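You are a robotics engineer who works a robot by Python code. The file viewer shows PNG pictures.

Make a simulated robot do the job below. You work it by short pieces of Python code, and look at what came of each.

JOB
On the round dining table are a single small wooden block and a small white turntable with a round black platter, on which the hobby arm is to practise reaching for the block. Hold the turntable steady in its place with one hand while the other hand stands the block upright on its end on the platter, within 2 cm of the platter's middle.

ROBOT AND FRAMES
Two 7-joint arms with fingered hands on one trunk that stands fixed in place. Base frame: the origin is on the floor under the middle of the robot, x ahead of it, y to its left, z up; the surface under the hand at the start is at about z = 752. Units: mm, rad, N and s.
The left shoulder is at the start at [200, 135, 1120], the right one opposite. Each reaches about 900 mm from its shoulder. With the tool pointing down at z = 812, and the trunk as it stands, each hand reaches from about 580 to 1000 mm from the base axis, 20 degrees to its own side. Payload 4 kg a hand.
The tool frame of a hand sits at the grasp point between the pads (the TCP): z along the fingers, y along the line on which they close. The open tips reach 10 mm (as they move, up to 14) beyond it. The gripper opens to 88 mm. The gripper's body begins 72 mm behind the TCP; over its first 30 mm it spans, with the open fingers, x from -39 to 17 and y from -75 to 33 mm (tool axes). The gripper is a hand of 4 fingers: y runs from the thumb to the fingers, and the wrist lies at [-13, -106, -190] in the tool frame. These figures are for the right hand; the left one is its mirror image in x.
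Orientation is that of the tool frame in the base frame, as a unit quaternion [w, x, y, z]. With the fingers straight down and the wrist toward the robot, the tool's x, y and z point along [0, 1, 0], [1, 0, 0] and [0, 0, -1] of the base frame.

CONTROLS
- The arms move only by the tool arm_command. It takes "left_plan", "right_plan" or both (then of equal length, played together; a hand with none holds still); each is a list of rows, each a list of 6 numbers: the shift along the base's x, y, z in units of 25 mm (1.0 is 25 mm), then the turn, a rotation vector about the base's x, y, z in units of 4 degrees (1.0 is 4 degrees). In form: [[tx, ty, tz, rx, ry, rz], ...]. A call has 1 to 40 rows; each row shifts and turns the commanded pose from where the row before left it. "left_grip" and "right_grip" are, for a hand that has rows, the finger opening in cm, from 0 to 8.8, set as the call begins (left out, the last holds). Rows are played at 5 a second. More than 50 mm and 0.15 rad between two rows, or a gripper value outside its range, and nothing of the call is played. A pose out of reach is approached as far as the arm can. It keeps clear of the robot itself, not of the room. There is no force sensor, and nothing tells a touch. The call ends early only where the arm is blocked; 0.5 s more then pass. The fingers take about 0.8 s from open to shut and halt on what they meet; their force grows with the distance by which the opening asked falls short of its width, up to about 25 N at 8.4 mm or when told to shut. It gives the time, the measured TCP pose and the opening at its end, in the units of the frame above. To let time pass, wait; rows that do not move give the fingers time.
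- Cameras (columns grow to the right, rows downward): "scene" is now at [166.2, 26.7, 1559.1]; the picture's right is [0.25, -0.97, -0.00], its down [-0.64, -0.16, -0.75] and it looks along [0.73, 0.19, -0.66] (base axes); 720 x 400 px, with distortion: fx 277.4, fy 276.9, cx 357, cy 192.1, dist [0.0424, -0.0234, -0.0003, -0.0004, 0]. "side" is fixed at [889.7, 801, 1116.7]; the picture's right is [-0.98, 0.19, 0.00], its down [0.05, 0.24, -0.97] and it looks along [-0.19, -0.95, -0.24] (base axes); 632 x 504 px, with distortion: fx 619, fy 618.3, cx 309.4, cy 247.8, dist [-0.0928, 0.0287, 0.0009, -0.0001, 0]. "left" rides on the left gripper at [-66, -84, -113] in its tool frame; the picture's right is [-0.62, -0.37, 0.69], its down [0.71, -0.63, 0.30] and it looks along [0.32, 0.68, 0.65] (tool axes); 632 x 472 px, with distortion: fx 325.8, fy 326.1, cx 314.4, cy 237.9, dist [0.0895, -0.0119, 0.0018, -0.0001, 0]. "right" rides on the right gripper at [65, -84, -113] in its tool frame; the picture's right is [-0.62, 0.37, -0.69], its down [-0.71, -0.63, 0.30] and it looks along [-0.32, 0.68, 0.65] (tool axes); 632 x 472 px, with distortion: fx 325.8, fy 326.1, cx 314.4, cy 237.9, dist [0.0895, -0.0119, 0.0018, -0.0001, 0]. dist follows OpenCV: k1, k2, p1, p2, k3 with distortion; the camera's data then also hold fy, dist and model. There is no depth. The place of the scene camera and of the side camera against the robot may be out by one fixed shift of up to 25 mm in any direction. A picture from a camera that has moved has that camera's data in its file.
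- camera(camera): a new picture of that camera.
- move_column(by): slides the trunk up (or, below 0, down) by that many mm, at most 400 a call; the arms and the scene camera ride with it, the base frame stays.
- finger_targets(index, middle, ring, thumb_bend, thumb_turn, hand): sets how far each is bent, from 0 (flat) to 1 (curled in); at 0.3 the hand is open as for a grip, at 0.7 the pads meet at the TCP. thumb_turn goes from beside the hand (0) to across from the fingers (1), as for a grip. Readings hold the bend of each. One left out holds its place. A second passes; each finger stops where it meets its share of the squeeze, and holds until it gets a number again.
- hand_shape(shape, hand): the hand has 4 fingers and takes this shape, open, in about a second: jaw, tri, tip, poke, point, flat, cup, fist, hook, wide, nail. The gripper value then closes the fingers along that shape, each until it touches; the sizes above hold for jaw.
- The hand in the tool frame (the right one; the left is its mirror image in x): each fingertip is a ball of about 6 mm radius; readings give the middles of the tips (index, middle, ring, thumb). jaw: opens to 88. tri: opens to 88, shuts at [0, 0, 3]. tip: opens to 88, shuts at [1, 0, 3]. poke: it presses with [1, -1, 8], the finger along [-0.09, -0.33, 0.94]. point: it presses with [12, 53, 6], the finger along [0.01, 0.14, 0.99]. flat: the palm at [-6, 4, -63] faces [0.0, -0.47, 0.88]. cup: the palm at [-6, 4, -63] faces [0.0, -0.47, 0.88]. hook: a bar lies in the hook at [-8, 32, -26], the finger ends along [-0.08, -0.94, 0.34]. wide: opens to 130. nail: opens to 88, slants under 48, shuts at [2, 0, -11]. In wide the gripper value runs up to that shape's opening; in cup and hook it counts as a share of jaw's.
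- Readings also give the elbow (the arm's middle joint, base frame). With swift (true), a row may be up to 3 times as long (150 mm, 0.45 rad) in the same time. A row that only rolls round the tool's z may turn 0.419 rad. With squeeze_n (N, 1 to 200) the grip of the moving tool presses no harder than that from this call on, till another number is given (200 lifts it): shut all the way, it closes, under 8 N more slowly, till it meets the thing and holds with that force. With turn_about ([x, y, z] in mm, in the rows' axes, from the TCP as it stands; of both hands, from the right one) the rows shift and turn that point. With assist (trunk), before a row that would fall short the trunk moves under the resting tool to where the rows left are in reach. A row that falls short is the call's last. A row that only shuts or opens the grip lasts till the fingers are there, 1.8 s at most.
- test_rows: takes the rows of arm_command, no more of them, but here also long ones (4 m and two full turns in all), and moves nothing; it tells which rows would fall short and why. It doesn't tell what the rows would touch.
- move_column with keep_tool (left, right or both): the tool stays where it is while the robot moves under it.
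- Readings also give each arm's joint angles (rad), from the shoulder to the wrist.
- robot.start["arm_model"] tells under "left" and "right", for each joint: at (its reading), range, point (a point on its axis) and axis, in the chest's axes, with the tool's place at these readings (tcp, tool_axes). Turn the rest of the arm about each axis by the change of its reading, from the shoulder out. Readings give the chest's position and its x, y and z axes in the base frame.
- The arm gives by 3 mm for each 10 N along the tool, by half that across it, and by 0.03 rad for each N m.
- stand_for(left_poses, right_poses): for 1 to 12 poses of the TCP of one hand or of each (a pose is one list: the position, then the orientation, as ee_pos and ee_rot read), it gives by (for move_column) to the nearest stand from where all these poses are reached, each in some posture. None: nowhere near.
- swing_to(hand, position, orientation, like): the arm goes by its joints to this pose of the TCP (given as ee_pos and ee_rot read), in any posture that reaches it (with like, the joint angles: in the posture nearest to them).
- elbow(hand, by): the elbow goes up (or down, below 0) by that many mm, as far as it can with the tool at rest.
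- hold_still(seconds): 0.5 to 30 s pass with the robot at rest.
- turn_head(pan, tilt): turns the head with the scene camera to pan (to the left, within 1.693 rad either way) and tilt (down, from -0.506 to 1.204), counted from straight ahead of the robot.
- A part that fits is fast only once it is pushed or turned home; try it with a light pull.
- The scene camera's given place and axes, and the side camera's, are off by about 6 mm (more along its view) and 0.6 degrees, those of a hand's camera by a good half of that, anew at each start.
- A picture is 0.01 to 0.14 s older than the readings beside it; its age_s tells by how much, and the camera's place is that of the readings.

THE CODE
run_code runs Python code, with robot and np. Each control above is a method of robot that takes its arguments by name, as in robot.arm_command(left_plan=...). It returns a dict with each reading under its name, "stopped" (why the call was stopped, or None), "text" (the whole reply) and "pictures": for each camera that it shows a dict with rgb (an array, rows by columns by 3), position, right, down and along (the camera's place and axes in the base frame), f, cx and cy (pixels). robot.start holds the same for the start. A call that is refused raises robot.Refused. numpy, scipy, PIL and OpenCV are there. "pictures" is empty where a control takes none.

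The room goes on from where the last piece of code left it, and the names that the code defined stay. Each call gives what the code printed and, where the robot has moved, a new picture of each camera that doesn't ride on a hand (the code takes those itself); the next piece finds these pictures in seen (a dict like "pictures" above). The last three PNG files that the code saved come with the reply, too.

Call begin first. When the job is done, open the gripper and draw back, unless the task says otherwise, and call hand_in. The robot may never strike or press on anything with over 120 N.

Request:
begin()

```text
The code runs in /workdir/runs/start0.
time_s: 0.0
left_ee_pos: [570.7, 285.3, 1013.5]
left_ee_rot: [-0.001, 0.708, 0.707, 0.0]
left_width: 87.7
left_shape: jaw
left_bend: [0.3, 0.3, 0.3, 0.3, 0.97]
left_fingertips: [[-5.0, 48.8, 3.1], [9.3, 49.6, 2.5], [22.2, 49.8, -0.1], [0.5, -50.2, 0.8]]
left_joint angles: [0.525, 0.229, -0.031, 2.388, 1.703, 0.333, -2.168]
left_elbow: [301.9, 194.2, 1463.7]
right_ee_pos: [584.1, -257.9, 1050.1]
right_ee_rot: [0.0, 0.707, 0.707, 0.0]
right_width: 87.7
right_shape: jaw
right_bend: [0.3, 0.3, 0.3, 0.3, 0.97]
right_fingertips: [[4.5, 48.7, 1.5], [-9.1, 49.9, 3.0], [-22.3, 50.1, 0.5], [-0.3, -49.8, 1.5]]
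right_joint angles: [0.499, 0.133, 0.047, 2.356, 1.356, 0.267, -1.723]
right_elbow: [276.6, -174.2, 1470.7]
trunk travel left (down, up): [-575.0, 195.0]
chest position: [201.2, -0.1, 1118.9]
chest axes: [[1.0, 0.0004, -0.0013], [-0.0004, 1.0, 0.0], [0.0013, 0.0, 1.0]]
head pan, tilt: [0.25, 0.716]
at 0 s; pictures: scene, side
```

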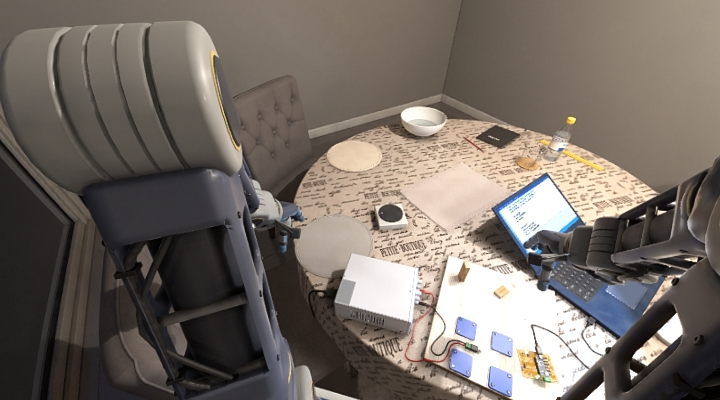

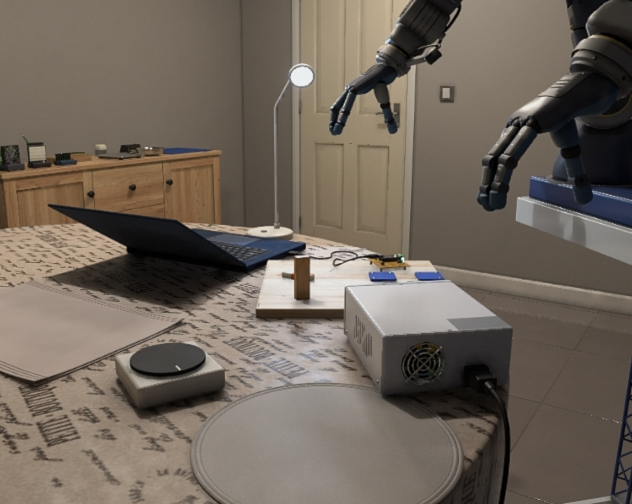

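```python
from PIL import Image
import cv2, json
print(robot.start.keys())
for k,v in robot.start['pictures'].items():
    print(k, {a:b for a,b in v.items() if a!='rgb'})
print(robot.start['arm_model'])
def save(p,name,crop=None,s=1):
    im=Image.fromarray(p['rgb'])
    if crop: im=im.crop(crop)
    if s!=1: im=im.resize((int(im.width*s),int(im.height*s)),Image.LANCZOS)
    im.save(name)
L=robot.camera(camera='left'); R=robot.camera(camera='right')
print(L.keys()); print(L['text'])
save(L['pictures']['left'],'l.png',s=1.5); save(R['pictures']['right'],'r.png',s=1.5)
save(robot.start['pictures']['scene'],'s.png',(320,170,600,400),4)
```

```text
dict_keys(['stopped', 'text', 'time_s', 'left_ee_pos', 'left_ee_rot', 'left_width', 'left_shape', 'left_bend', 'left_fingertips', 'left_joint angles', 'left_elbow', 'right_ee_pos', 'right_ee_rot', 'right_width', 'right_shape', 'right_bend', 'right_fingertips', 'right_joint angles', 'right_elbow', 'trunk travel left (down, up)', 'chest position', 'chest axes', 'head pan, tilt', 'pictures', 'arm_model'])
scene {'position': array([ 166.2,   26.7, 1559.1]), 'right': array([ 2.478e-01, -9.688e-01, -3.000e-04]), 'down': array([-0.6364, -0.1626, -0.754 ]), 'along': array([ 0.7305,  0.187 , -0.6568]), 'f': 277.4, 'cx': 357.0, 'cy': 192.1, 'fy': 276.9, 'dist': array([ 0.0424, -0.0234, -0.0003, -0.0004,  0.    ]), 'model': 'radial', 'age_s': 0.043}
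right {'position': array([ 498.3, -192.1, 1162.9]), 'right': array([ 0.3694, -0.6209,  0.6913]), 'down': array([-0.6296, -0.7144, -0.3052]), 'along': array([ 0.6834, -0.3226, -0.655 ]), 'f': 325.8, 'cx': 314.4, 'cy': 237.9, 'fy': 326.1, 'dist': array([ 0.0895, -0.0119,  0.0018, -0.0001,  0.    ]), 'model': 'radial', 'age_s': 0.02}
left {'position': array([ 487.6,  219.8, 1126.7]), 'right': array([-0.3675, -0.621 , -0.6923]), 'down': array([-0.6309,  0.7134, -0.3051]), 'along': array([ 0.6833,  0.3247, -0.654 ]), 'f': 325.8, 'cx': 314.4, 'cy': 237.9, 'fy': 326.1, 'dist': array([ 0.0895, -0.0119,  0.0018, -0.0001,  0.    ]), 'model': 'radial', 'age_s': 0.021}
side {'position': array([ 889.7,  801. , 1116.7]), 'right': array([-0.9815,  0.1912,  0.    ]), 'down': array([ 0.0465,  0.2385, -0.97  ]), 'along': array([-0.1855, -0.9521, -0.243 ]), 'f': 619.0, 'cx': 309.4, 'cy': 247.8, 'fy': 618.3, 'dist': array([-0.0928,  0.0287,  0.0009, -0.0001,  0.    ]), 'model': 'radial', 'age_s': 0.103}
{'left': {'at': [0.52552, 0.22829, -0.03176, 2.38813, 1.70292, 0.33249, -2.16718], 'range': [[-2.16421, 2.16421], [-1.46608, 2.05949], [-2.56563, 2.56563], [0.03491, 2.56563], [-2.86234, 2.86234], [-2.00713, 2.00713], [-3.00197, 3.00197]], 'point': [[-1.2, 135.0, -149.5], [-1.4, 135.0, 0.5], [19.6, 147.2, 105.9], [99.3, 195.0, 343.3], [169.9, 239.4, 273.5], [261.9, 298.1, 85.6], [304.1, 298.1, 29.7]], 'axis': [[-0.0013, 0.0, 1.0], [-0.5017, 0.865, -0.0006], [-0.1946, -0.1135, -0.9743], [-0.5283, 0.8491, 0.0066], [-0.4235, -0.2702, 0.8646], [-0.6599, -0.5618, -0.4988], [-0.6029, -0.0002, 0.7978]], 'slides': [False, False, False, False, False, False, False], 'tcp': [368.1, 285.6, -104.1], 'tool_axes': [[-0.0003, 1.0, 0.0], [1.0, 0.0003, 0.0014], [0.0014, 0.0, -1.0]]}, 'right': {'at': [0.49986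, 0.13265, 0.04747, 2.35602, 1.35647, 0.26773, -1.72316], 'range': [[-2.16421, 2.16421], [-1.46608, 2.05949], [-2.56563, 2.56563], [0.03491, 2.56563], [-2.86234, 2.86234], [-2.00713, 2.00713], [-3.00197, 3.00197]], 'point': [[-1.2, -135.0, -149.5], [-1.4, -135.0, 0.5], [11.0, -141.9, 107.7], [73.0, -173.9, 353.0], [155.6, -213.6, 294.3], [275.0, -270.4, 121.9], [317.2, -270.4, 66.0]], 'axis': [[0.0013, 0.0, -1.0], [0.4792, 0.8777, 0.0006], [0.1149, -0.0635, 0.9913], [0.4374, 0.8992, 0.0069], [0.5496, -0.2613, -0.7935], [0.7885, -0.1516, 0.596], [0.603, 0.0002, -0.7977]], 'slides': [False, False, False, False, False, False, False], 'tcp': [381.2, -257.8, -67.8], 'tool_axes': [[-0.0003, 1.0, 0.0], [1.0, 0.0003, 0.0015], [0.0015, 0.0, -1.0]]}}
dict_keys(['stopped', 'text', 'taken', 'pictures'])
taken
at 0 s; pictures: l.png, r.png, s.png
```

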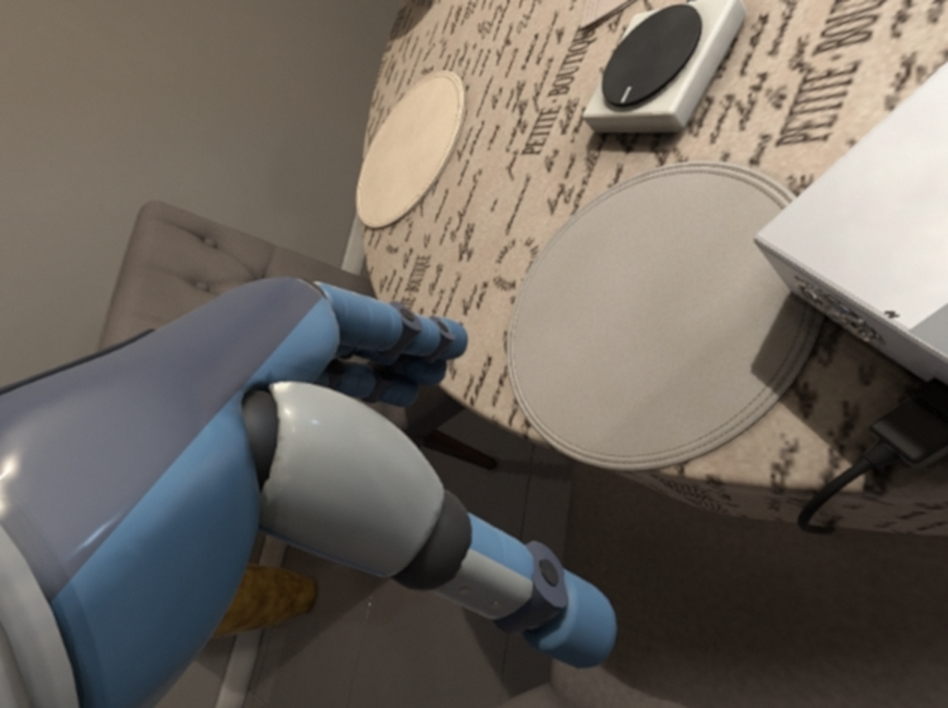

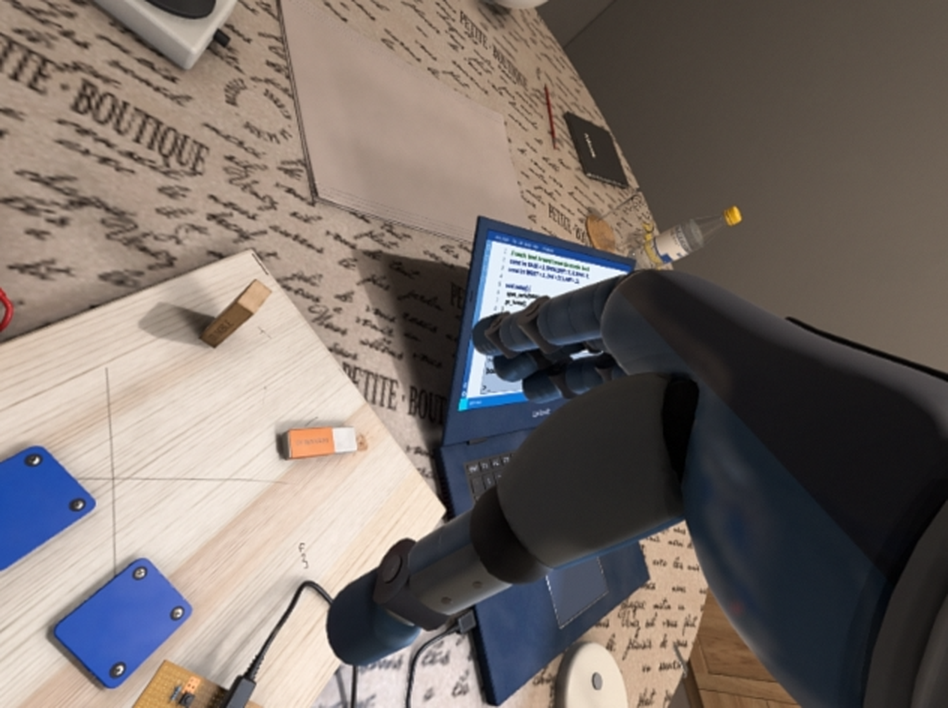

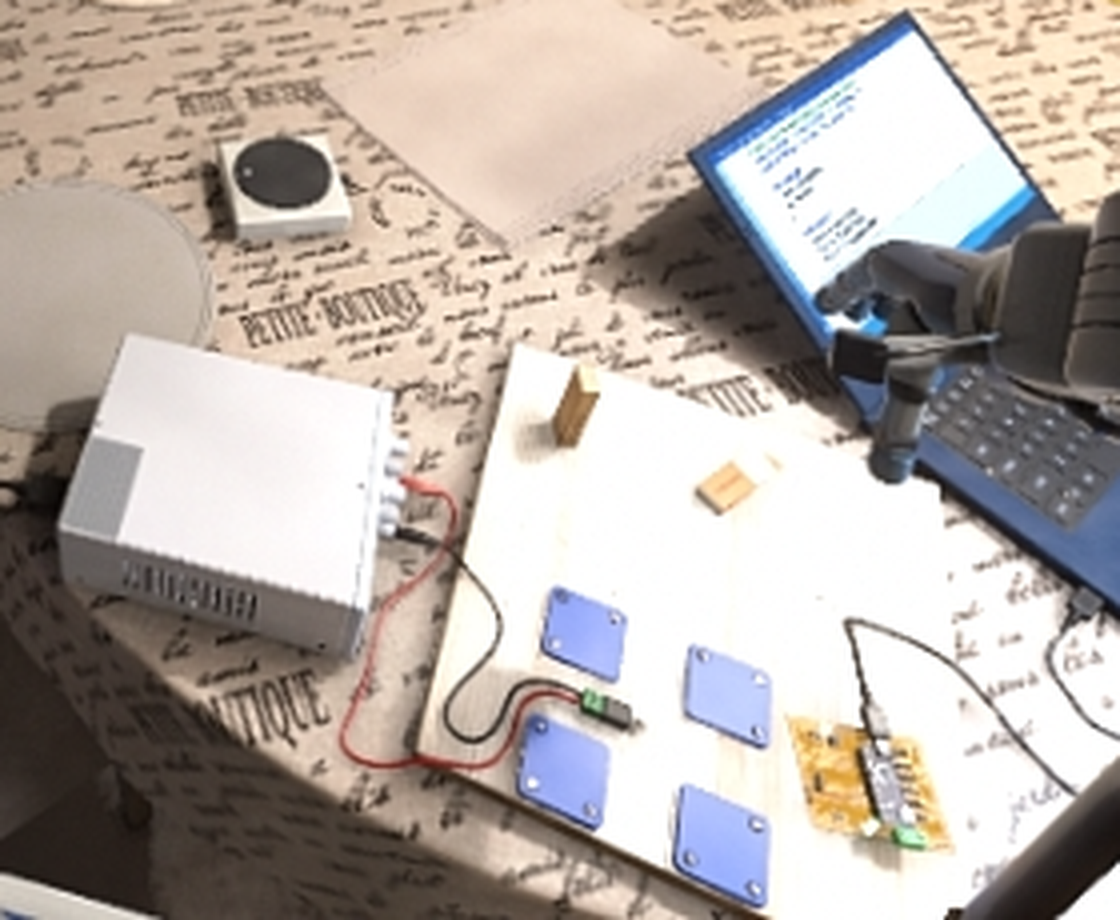

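```python
from PIL import ImageDraw
P0=dict(robot.start['pictures'])
def ray(p,uv):
    K=np.array([[p['f'],0,p['cx']],[0,p['fy'],p['cy']],[0,0,1.]])
    n=cv2.undistortPoints(np.array([[uv]],float),K,np.array(p['dist'],float))[0,0]
    d=n[0]*p['right']+n[1]*p['down']+p['along']
    return np.array(p['position'],float),d/np.linalg.norm(d)
def onz(p,uv,z):
    o,d=ray(p,uv); return o+d*(z-o[2])/d[2]
def proj(p,X):
    X=np.atleast_2d(np.array(X,float))-p['position']
    c=np.stack([X@p['right'],X@p['down'],X@p['along']],1)
    K=np.array([[p['f'],0,p['cx']],[0,p['fy'],p['cy']],[0,0,1.]])
    return cv2.projectPoints(c,np.zeros(3),np.zeros(3),K,np.array(p['dist'],float))[0][:,0]
def tri(*obs):
    A=np.zeros((3,3));b=np.zeros(3);rs=[]
    for p,uv in obs:
        o,d=ray(p,uv);M=np.eye(3)-np.outer(d,d);A+=M;b+=M@o;rs.append((o,M))
    X=np.linalg.solve(A,b)
    return X.round(1),[round(float(np.linalg.norm(M@(X-o))),1) for o,M in rs]
def zoom(p,name,crop,s,step=10,pts=None,gamma=1):
    a=p['rgb']
    if gamma!=1: a=(255*(a/255.)**gamma).astype(np.uint8)
    im=Image.fromarray(a).crop(crop); im=im.resize((im.width*s,im.height*s),Image.BICUBIC)
    d=ImageDraw.Draw(im)
    for x in range((crop[0]//step+1)*step,crop[2],step):
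        X=(x-crop[0]+.5)*s; d.line([(X,0),(X,8)],fill=(255,0,0)); d.text((X+2,8),str(x),fill=(255,0,0))
    for y in range((crop[1]//step+1)*step,crop[3],step):
        Y=(y-crop[1]+.5)*s; d.line([(0,Y),(8,Y)],fill=(255,0,0)); d.text((10,Y-4),str(y),fill=(255,0,0))
    if pts is not None:
        for u,v in pts:
            X=(u-crop[0]+.5)*s;Y=(v-crop[1]+.5)*s; d.ellipse([X-2,Y-2,X+2,Y+2],fill=(0,255,0))
    im.save(name)
zoom(P0['side'],'a.png',(100,240,340,420),5)
zoom(P0['right'],'b.png',(100,160,260,320),6)
zoom(P0['left'],'c.png',(370,0,520,110),7)
```

```text
at 0 s; pictures: a.png, b.png, c.png
```

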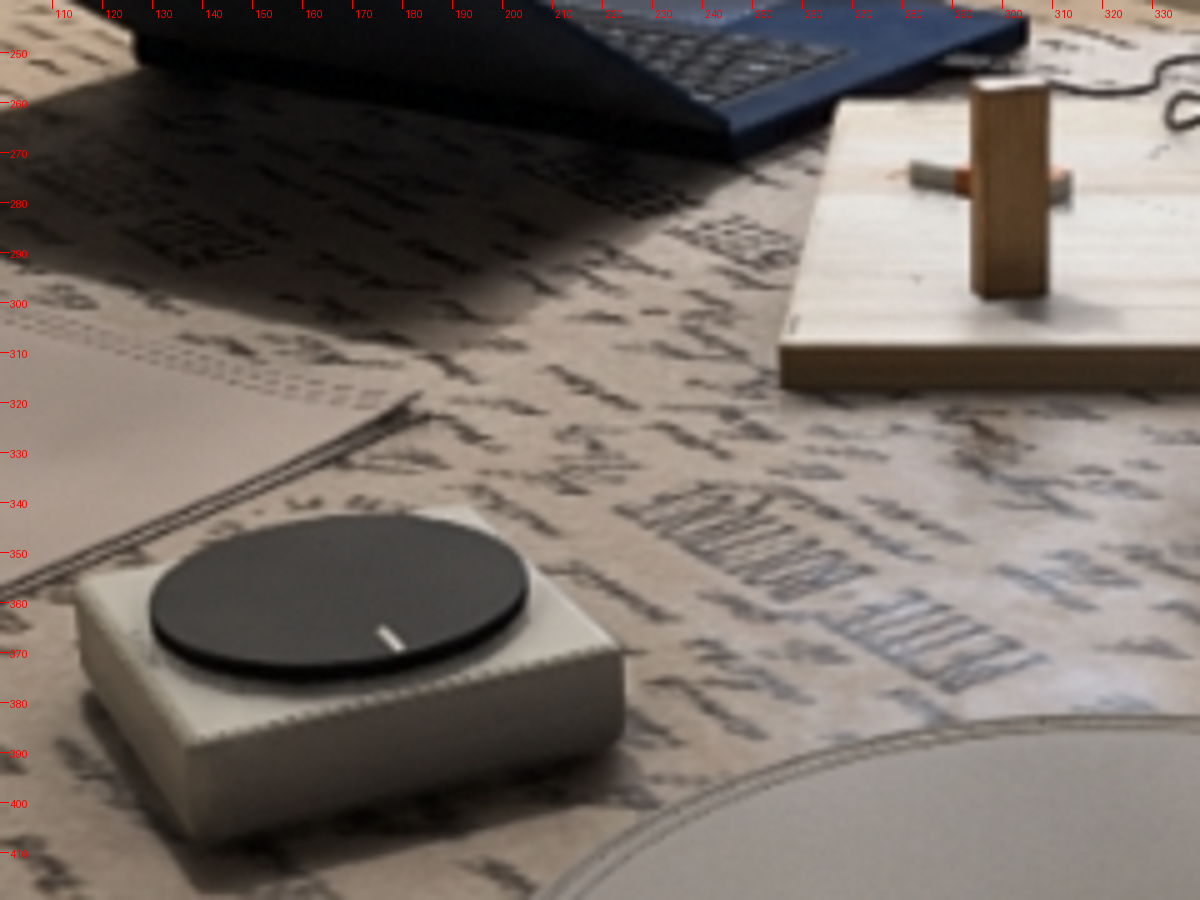

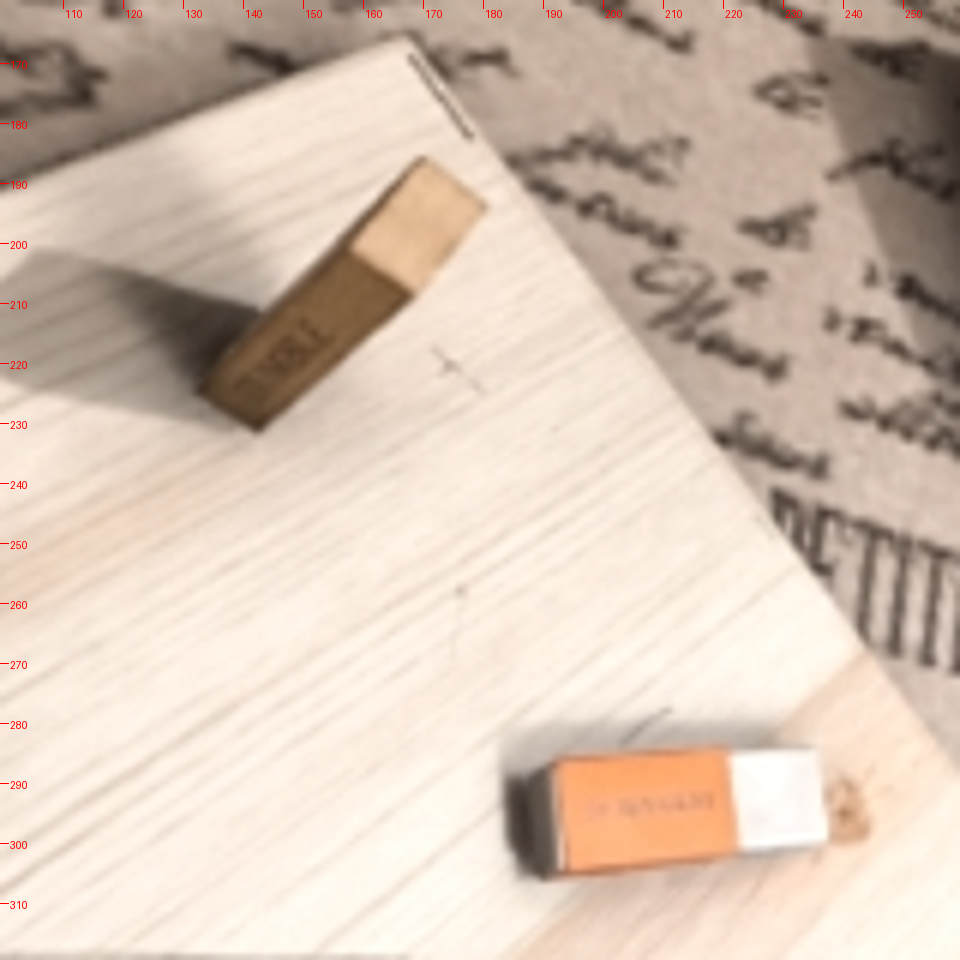

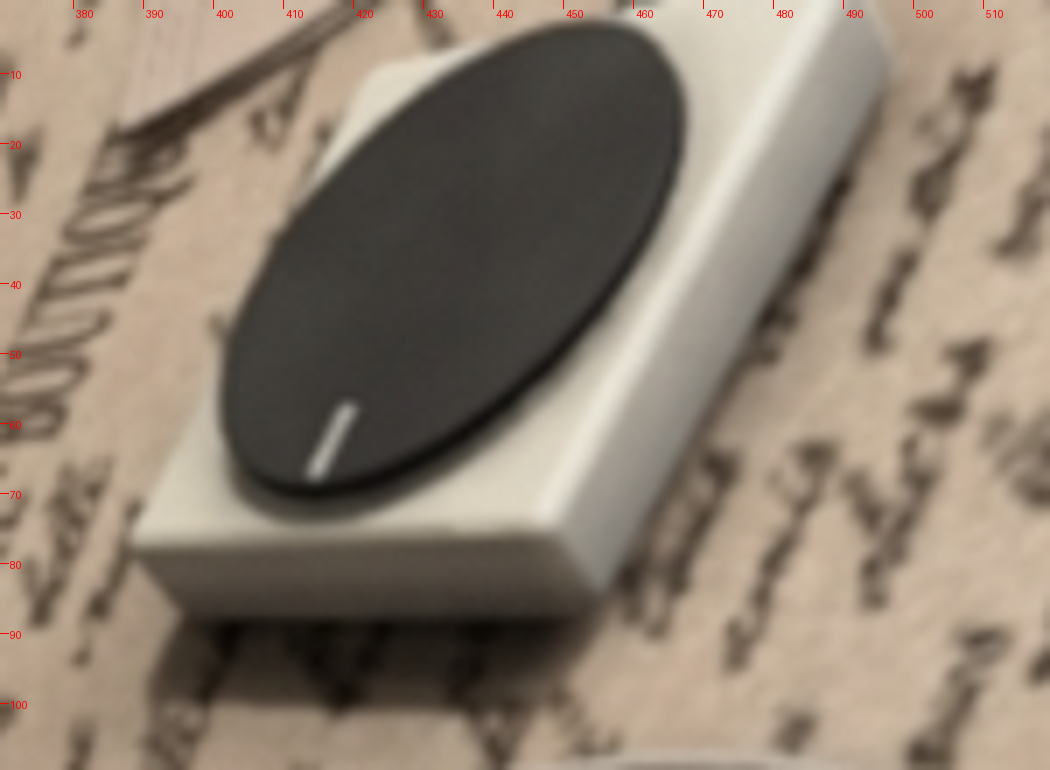

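```python
S,Sc,Lp,Rp=P0['side'],P0['scene'],P0['left'],P0['right']
print('block top',tri((Rp,(168.7,197)),(S,(301.5,256.5))), tri((Rp,(168.7,197)),(Sc,(466.3,264.5))))
print('board corner',tri((Rp,(167,165)),(S,(255.5,308.5))))
for z in (840,845,850):
    print(z,[onz(Rp,uv,z).round(1) for uv in [(169.7,185.3),(180.5,193.8),(168,208.7),(157.5,200.5)]])
for z in (765,770,775):
    print(z,[onz(Rp,uv,z).round(1) for uv in [(132,224.5),(142.3,231.5)]])
print('mark',tri((Lp,(417,62.5)),(S,(177.5,367))))
print('corner near-left',tri((Lp,(448,75)),(S,(224,369))))
print('corner far-left',tri((Lp,(388.5,77)),(S,(137,389))))
print('corner far-right',tri((Lp,(423,8.5)),(S,(114.5,356))))
print('center',tri((Lp,(435,35)),(S,(167.5,357))),tri((Lp,(435,35)),(Sc,(390,213))))
zoom(Rp,'a.png',(40,0,200,80),7)
zoom(Sc,'b.png',(360,190,430,245),14)
```

```text
block top (array([ 707.8, -180.2,  849.1]), [4.8, 4.8]) (array([ 725.1, -175.5,  827.6]), [7.7, 7.7])
board corner (array([ 790. , -145.6,  774.6]), [5.1, 5.1])
840 [array([ 719.6, -170.2,  840. ]), array([ 721.5, -183.4,  840. ]), array([ 697.5, -187. ,  840. ]), array([ 696.1, -174.7,  840. ])]
845 [array([ 716.1, -170.5,  845. ]), array([ 718. , -183.5,  845. ]), array([ 694.5, -187.1,  845. ]), array([ 693. , -174.9,  845. ])]
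850 [array([ 712.7, -170.9,  850. ]), array([ 714.6, -183.7,  850. ]), array([ 691.4, -187.2,  850. ]), array([ 690. , -175.2,  850. ])]
765 [array([ 696.2, -174.4,  765. ]), array([ 698.1, -187.3,  765. ])]
770 [array([ 693.7, -174.7,  770. ]), array([ 695.6, -187.4,  770. ])]
775 [array([ 691.3, -174.9,  775. ]), array([ 693.1, -187.5,  775. ])]
mark (array([913. , 106.5, 797.2]), [3.4, 3.4])
corner near-left (array([857.6, 101.5, 787.9]), [3.2, 3.2])
corner far-left (array([959.1, 136.7, 787.2]), [3.5, 3.5])
corner far-right (array([994.8,  37.8, 787.9]), [3.0, 3.0])
center (array([925.9,  66.4, 793.2]), [3.7, 3.7]) (array([886.7,  84.8, 827.3]), [7.2, 7.2])
at 0 s; pictures: a.png, b.png
```

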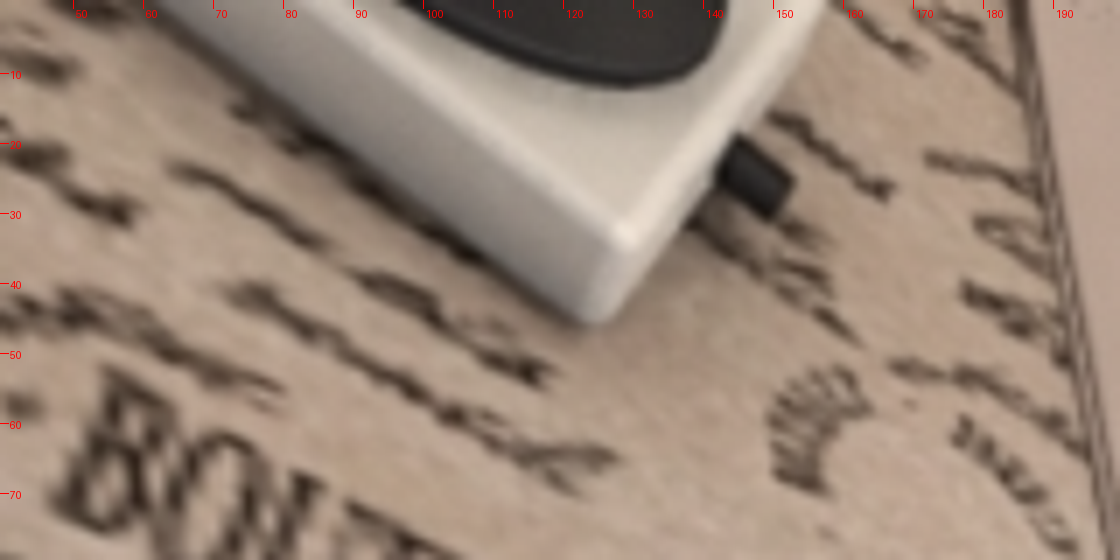

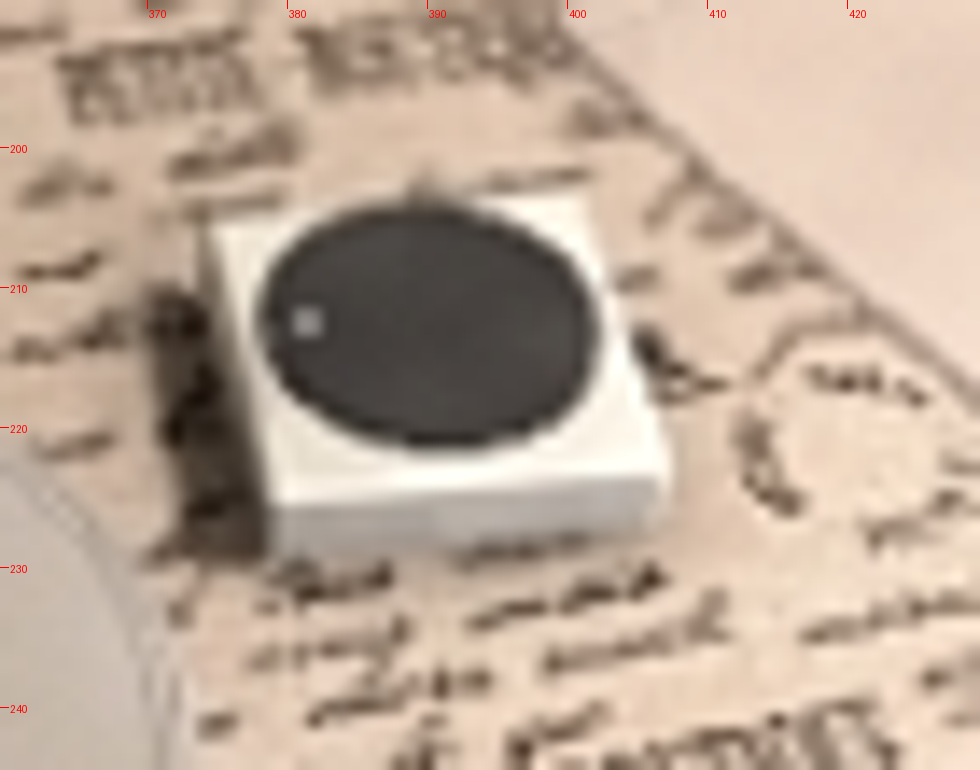

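```python
from scipy.spatial.transform import Rotation as Rot
st=dict(robot.start)
def q2R(q): return Rot.from_quat([q[1],q[2],q[3],q[0]])
def R2q(R): q=R.as_quat(); return [float(q[3]),float(q[0]),float(q[1]),float(q[2])]
R0=Rot.from_matrix(np.array([[0,1,0],[1,0,0],[0,0,-1.]]).T)
def ori(yaw=0,roll=0,pitch=0):
    # roll about tool y (base x at yaw 0), pitch about base y at yaw 0
    return Rot.from_euler('z',yaw,degrees=True)*Rot.from_euler('x',roll,degrees=True)*Rot.from_euler('y',pitch,degrees=True)*R0
def pose(h): return np.array(st[h+'_ee_pos'],float),q2R(st[h+'_ee_rot'])
def rows(p0,Ra,p1,Rb,mm=25,deg=5,n=None):
    dp=np.array(p1,float)-p0; rv=np.degrees((Rb*Ra.inv()).as_rotvec())
    if n is None: n=max(1,int(np.ceil(max(np.linalg.norm(dp)/mm,np.linalg.norm(rv)/deg))))
    return [[float(x) for x in list(dp/25/n)+list(rv/4/n)]]*n
def upd(r):
    for k,v in r.items():
        if k not in('pictures',): st[k]=v
    return r
def rep(h):
    p,R=pose(h); print(h,'t',st['time_s'],'pos',p,'y',R.as_matrix()[:,1].round(3),'z',R.as_matrix()[:,2].round(3),'w',st[h+'_width'],'stop',st['stopped'],'j',st[h+'_joint angles'],'elbow',st[h+'_elbow'])
def go(h,p,R=None,mm=25,deg=5,grip=None,**kw):
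    p0,Ra=pose(h)
    rr=rows(p0,Ra,p,Ra if R is None else R,mm,deg)
    a={h+'_plan':rr}
    if grip is not None: a[h+'_grip']=grip
    r=upd(robot.arm_command(**a,**kw)); rep(h); return r
def test(h,*wps):
    p0,Ra=pose(h); rr=[]
    for p,R in wps:
        rr+=rows(p0,Ra,p,R,45,8); p0,Ra=np.array(p,float),R
    if len(rr)>40:
        p0,Ra=pose(h); rr=[]
        for p,R in wps:
            rr+=rows(p0,Ra,p,R,90,16); p0,Ra=np.array(p,float),R
    print(robot.test_rows(**{h+'_plan':rr})['text'])
def cam(c): return robot.camera(camera=c)['pictures'][c]
test('right',([705,-179,950],ori(98)),([705,-179,830],ori(98)),([705,-179,950],ori(98)),([926,68,950],ori(70)),([926,68,855],ori(70)))
test('right',([705,-179,950],ori(8)),([705,-179,830],ori(8)),([705,-179,950],ori(8)),([926,68,950],ori(50)),([926,68,855],ori(50)))
test('left',([880,180,900],ori(20,-45)),([912,106,772],ori(20,-45)))
print(ori(20,-45).as_matrix().round(2))
print('laptop corner',tri((Rp,(319,144)),(S,(48,205))))
print('psu',tri((Lp,(504,160)),(S,(382,337))))
```

```text
right hand would fall short: row 27, 30 (row 27: the arm is stretched; short by 38.0 mm and 0.052 rad; no clear posture reaches the last pose from here; it does with the tool turned by [-0.175, -0.489, 0.0] rad about the base axes; with assist the robot looks for a place from which the rows are in reach)
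right fingertips at the last pose, as now bent (base frame): [[936.0, 117.0, 854.0], [950.0, 113.0, 853.0], [963.0, 108.0, 856.0], [907.0, 22.0, 855.0]]
every row is in reach
right fingertips at the last pose, as now bent (base frame): [[952.0, 109.0, 854.0], [963.0, 101.0, 853.0], [974.0, 92.0, 856.0], [892.0, 30.0, 855.0]]
every row is in reach
left fingertips at the last pose, as now bent (base frame): [[959.0, 118.0, 775.0], [957.0, 127.0, 765.0], [953.0, 138.0, 757.0], [864.0, 88.0, 772.0]]
[[-0.24  0.94  0.24]
 [ 0.66  0.34 -0.66]
 [-0.71  0.   -0.71]]
laptop corner (array([1087.3, -273.7,  874.3]), [75.5, 75.5])
psu (array([675.6, 160.8, 839.4]), [4.2, 4.2])
at 0 s; pictures: scene, side
```

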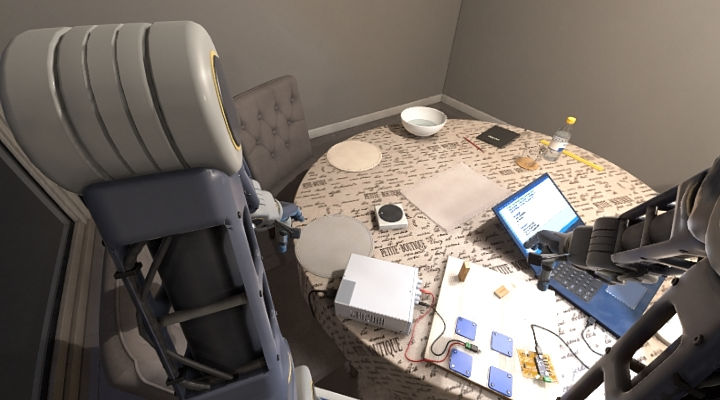

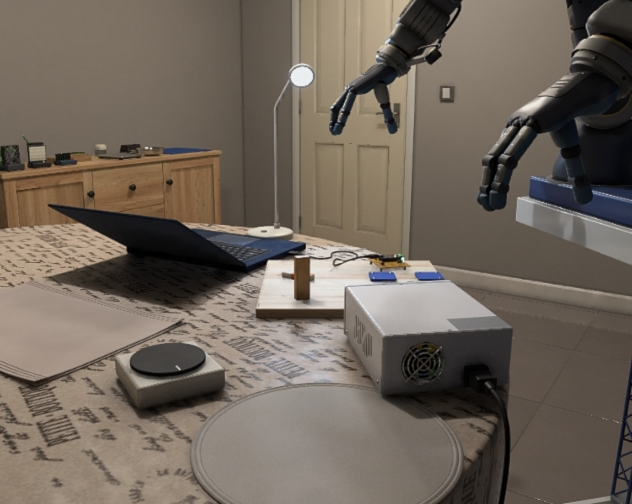

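```python
V={}
go('right',[700,-179,940],ori(8)); V['r8']=cam('right')
go('right',[705,-179,930],ori(53)); V['r53']=cam('right')
go('right',[705,-179,930],ori(98)); V['r98']=cam('right')
for k,n in zip(['r8','r53','r98'],'abc'):
    c=proj(V[k],[705,-179,815])[0]; print(k,c)
    zoom(V[k],n+'.png',(int(c[0])-70,int(c[1])-60,int(c[0])+70,int(c[1])+60),7)
```

```text
right t 2.7 pos [ 699.7 -178.8  940.2] y [ 0.99   0.138 -0.004] z [-0.004 -0.002 -1.   ] w 87.5 stop None j [0.122, 0.576, -0.068, 2.11, 2.211, 0.272, -2.466] elbow [425.5, -167.1, 1404.0]
right t 5.1 pos [ 702.3 -179.   930. ] y [0.598 0.802 0.   ] z [ 0.  0. -1.] w 87.5 stop None j [0.374, 0.714, 0.103, 1.854, 1.066, 0.625, -2.14] elbow [446.7, -228.6, 1366.9]
right t 7.3 pos [ 706.8 -179.5  930.8] y [-0.136  0.991  0.006] z [-0.     0.006 -1.   ] w 87.5 stop None j [0.319, 0.88, 0.075, 1.484, 0.597, 1.136, -2.328] elbow [488.9, -227.4, 1322.3]
r8 [189.59954641 325.39701967]
r53 [189.72438013 331.53213743]
r98 [186.07663692 329.57241415]
at 7 s; pictures: scene, side, a.png, b.png, c.png
```

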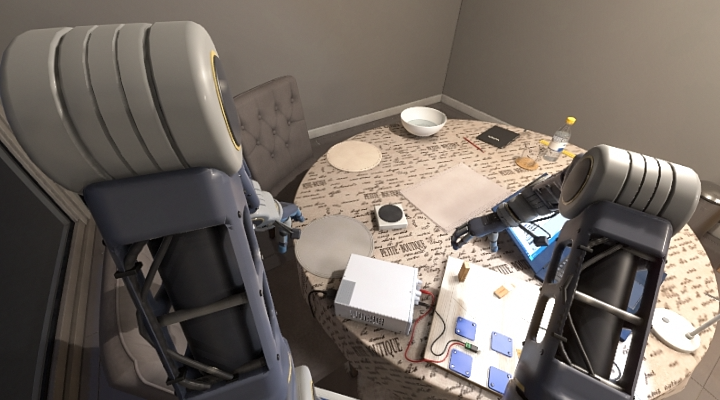

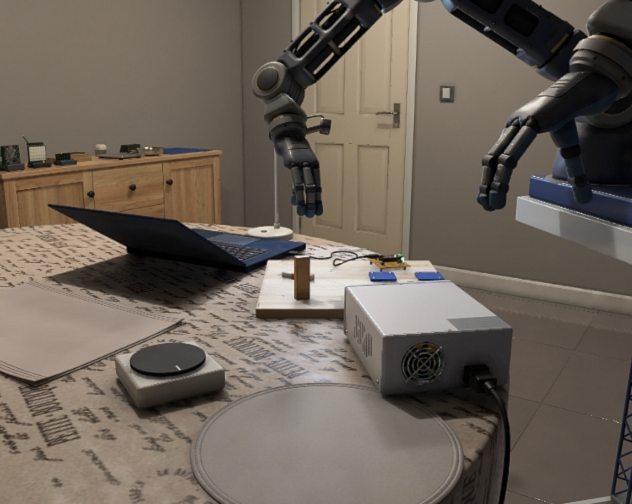

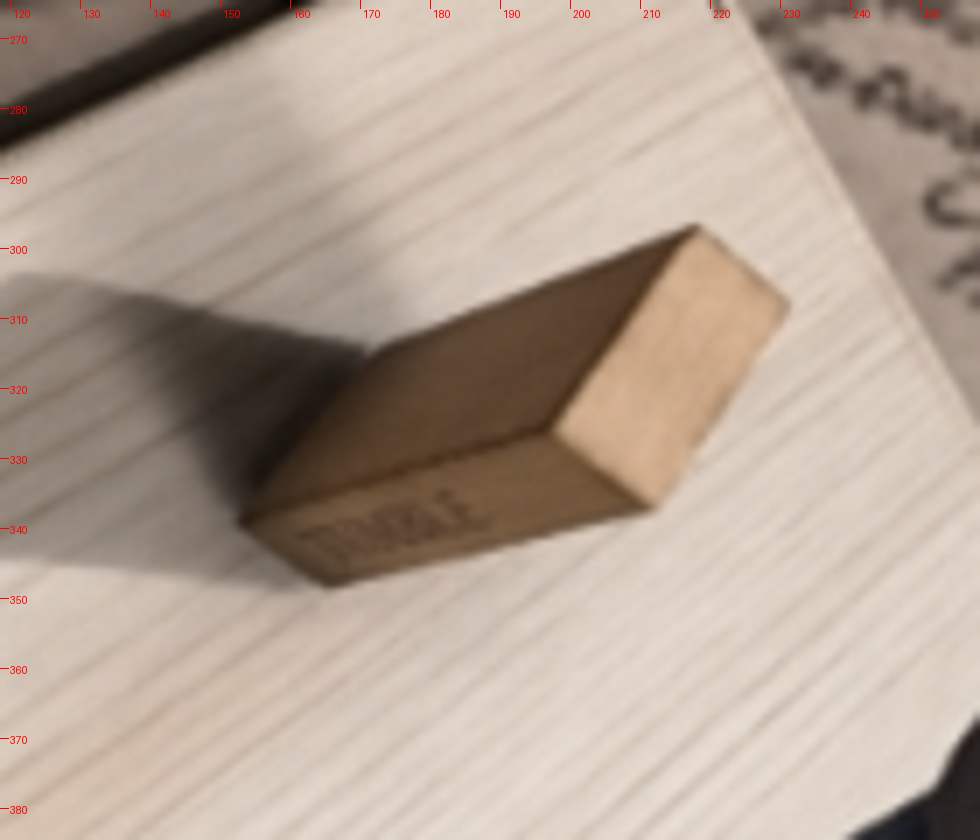

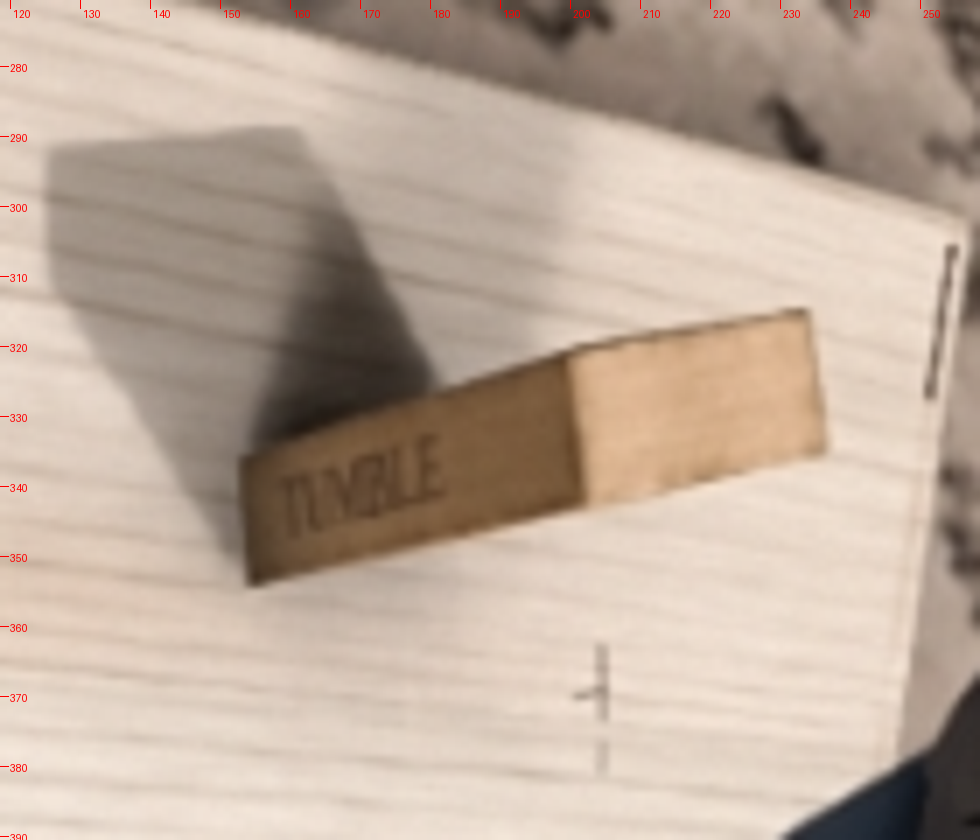

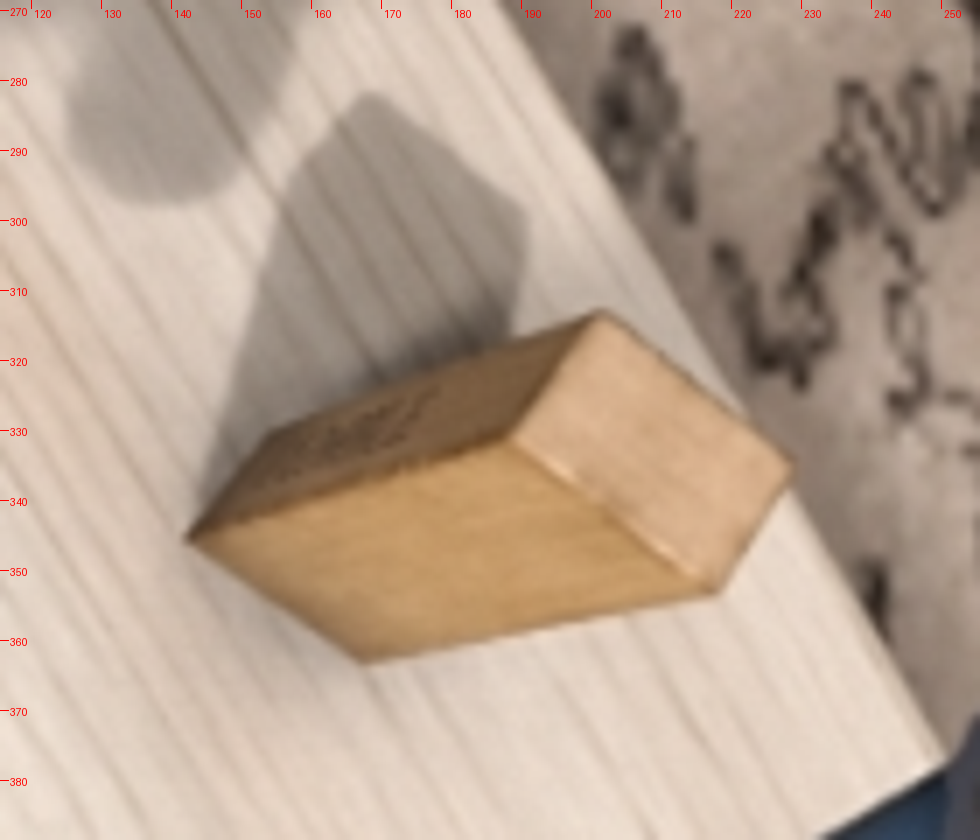

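```python
from scipy.optimize import least_squares
V['r0']=Rp
def px(o,X,s=7): return (o[0]+X[0]/s-.5,o[1]+X[1]/s-.5)
obs=[]
for k,o,d in [('r8',(119,265),dict(At=(698,224),Bt=(793,304),Ct=(655,511),Dt=(551,429),Db=(237,521),Cb=(328,589),Ab=(370,350))),
 ('r53',(119,271),dict(At=(808,309),Bt=(829,452),Ct=(586,507),Dt=(567,349),Db=(240,457),Cb=(247,587))),
 ('r98',(116,269),dict(Dt=(603,309),At=(797,466),Bt=(718,594),Ct=(509,436),Cb=(185,539),Bb=(362,665),Db=(268,433)))]:
    for n,X in d.items(): obs.append((k,n,px(o,X)))
for n,uv in dict(At=(169.7,185.3),Bt=(180.5,193.8),Ct=(168,208.7),Dt=(157.5,200.5),Db=(132,224.5),Cb=(142.3,231.5)).items(): obs.append(('r0',n,uv))
def corr(p,e):
    M=np.stack([p['right'],p['down'],p['along']],1)
    q=dict(p); q['position']=p['position']+M@e[:3]
    M2=M@Rot.from_rotvec(np.radians(e[3:6])).as_matrix()
    q['right'],q['down'],q['along']=M2.T
    return q
def bc(b,n):
    sx={'A':1,'B':1,'C':-1,'D':-1}[n[0]]; sy={'A':1,'B':-1,'C':-1,'D':1}[n[0]]
    return np.array(b[:3])+Rot.from_euler('z',b[3],degrees=True).apply([sx*b[4]/2,sy*b[5]/2,b[6] if n[1]=='t' else 0])
def f(x,free=1):
    r=[]
    for k,n,uv in obs: r+=list((proj(corr(V[k],x[7:]),bc(x,n))[0]-uv)/0.5)
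    r+=list(x[7:10]/(2*free))+list(x[10:13]/(.25*free))
    return r
for free in (1e-3,1):
    s=least_squares(f,[705,-179,770,8,25,15,75]+[0]*6,args=(free,)); print(s.x.round(2),np.sqrt(np.mean(s.fun**2))*.5)
blk=s.x[:7]; eR=s.x[7:]
go('left',[850,200,950],ori(-20)); V['l1']=cam('left'); save(V['l1'],'a.png',s=1.5)
```

```text
[ 711.22 -180.34  764.75   10.03   24.15   13.33   76.23   -0.     -0.
    0.      0.      0.      0.  ] 1.2771449176704637
[ 7.1088e+02 -1.8032e+02  7.7175e+02  9.2100e+00  2.3840e+01  1.3180e+01
  7.3450e+01 -3.9000e-01  1.0000e-02 -9.1000e-01  5.0000e-02  6.5000e-01
  6.2000e-01] 0.6341190946926843
left t 10.7 pos [848.2 199.8 951.2] y [ 0.94  -0.341  0.002] z [ 0.003  0.002 -1.   ] w 87.7 stop None j [0.119, 0.874, -0.138, 1.424, 1.049, 0.476, -1.393] elbow [497.6, 177.6, 1326.0]
at 11 s; pictures: scene, side, a.png
```

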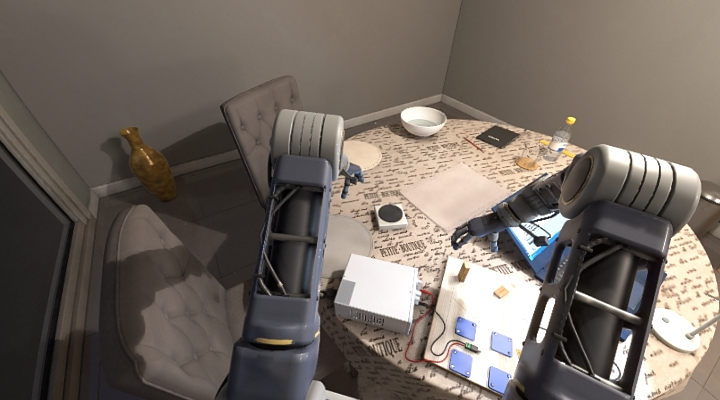

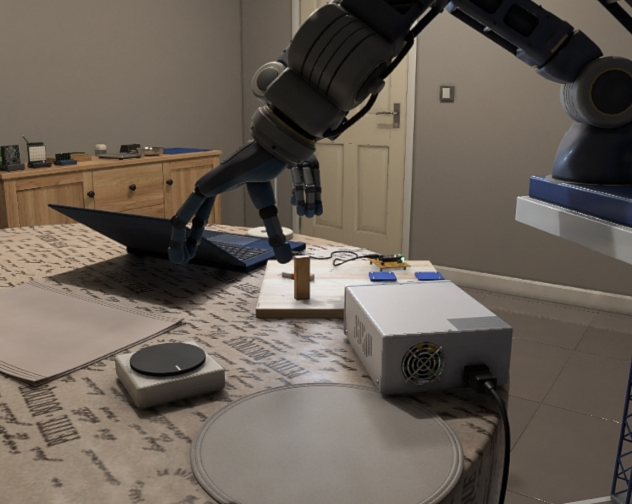

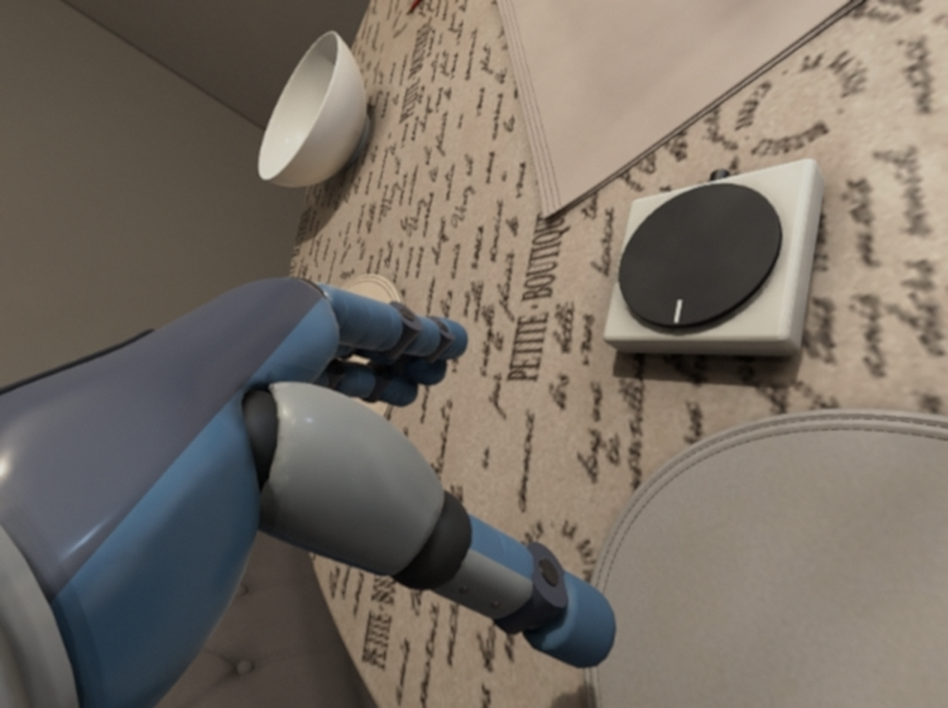

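```python
go('left',[900,110,900],ori(-30)); V['l2']=cam('left')
go('left',[885,180,890],ori(20,-45)); 
r=upd(robot.hand_shape(shape='wide',hand='left')); print(r['text'])
V['l3']=cam('left')
for k,n in zip(['l1','l2','l3'],'abc'):
    c=proj(V[k],[926,68,785])[0]; print(k,c)
    w=100 if k=='l1' else 125
    cr=(int(c[0])-w,int(c[1])-w,int(c[0])+w,int(c[1])+w); print(cr)
    zoom(V[k],n+'.png',cr,4,20)
```

```text
left t 12.2 pos [900.  110.  900.2] y [ 0.865 -0.501 -0.002] z [-0.003 -0.002 -1.   ] w 87.7 stop None j [-0.002, 1.096, -0.133, 1.124, 0.956, 0.548, -1.295] elbow [537.9, 139.9, 1254.2]
left t 15.4 pos [885.4 180.9 891.5] y [ 0.94   0.342 -0.002] z [ 0.241 -0.669 -0.703] w 87.7 stop None j [0.426, 1.108, 0.258, 1.424, 1.854, 0.429, -1.485] elbow [513.6, 268.2, 1248.6]
time_s: 16.3
left_ee_pos: [885.4, 180.9, 891.5]
left_ee_rot: [0.315, 0.53, 0.756, -0.222]
left_width: 128.0
left_shape: wide
left_bend: [0.13, 0.16, 0.14, 0.0, 1.0]
left_fingertips: [[-5.3, 69.9, -11.3], [9.0, 70.1, -9.6], [22.7, 68.6, -12.2], [0.4, -69.8, -12.5]]
left_joint angles: [0.424, 1.108, 0.258, 1.424, 1.852, 0.431, -1.485]
left_elbow: [513.6, 268.2, 1248.6]
right_ee_pos: [706.9, -178.7, 930.0]
right_ee_rot: [-0.002, -0.067, 0.998, 0.002]
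right_width: 87.5
right_shape: jaw
right_bend: [0.3, 0.3, 0.3, 0.3, 0.97]
right_fingertips: [[4.5, 48.7, 1.5], [-9.1, 49.9, 3.0], [-22.3, 50.1, 0.5], [-0.3, -49.8, 1.5]]
right_joint angles: [0.319, 0.876, 0.075, 1.487, 0.595, 1.14, -2.323]
right_elbow: [484.6, -226.8, 1321.0]
trunk travel left (down, up): [-575.0, 195.0]
chest position: [202.4, 0.1, 1119.0]
chest axes: [[1.0, 0.0, -0.0019], [0.0, 1.0, 0.0], [0.0019, 0.0, 1.0]]
head pan, tilt: [0.25, 0.716]
l1 [465.96363926 166.6125932 ]
(365, 66, 565, 266)
l2 [426.43335974 263.54129175]
(301, 138, 551, 388)
l3 [477.70677114 330.31734157]
(352, 205, 602, 455)
at 16 s; pictures: scene, side, a.png, b.png, c.png
```

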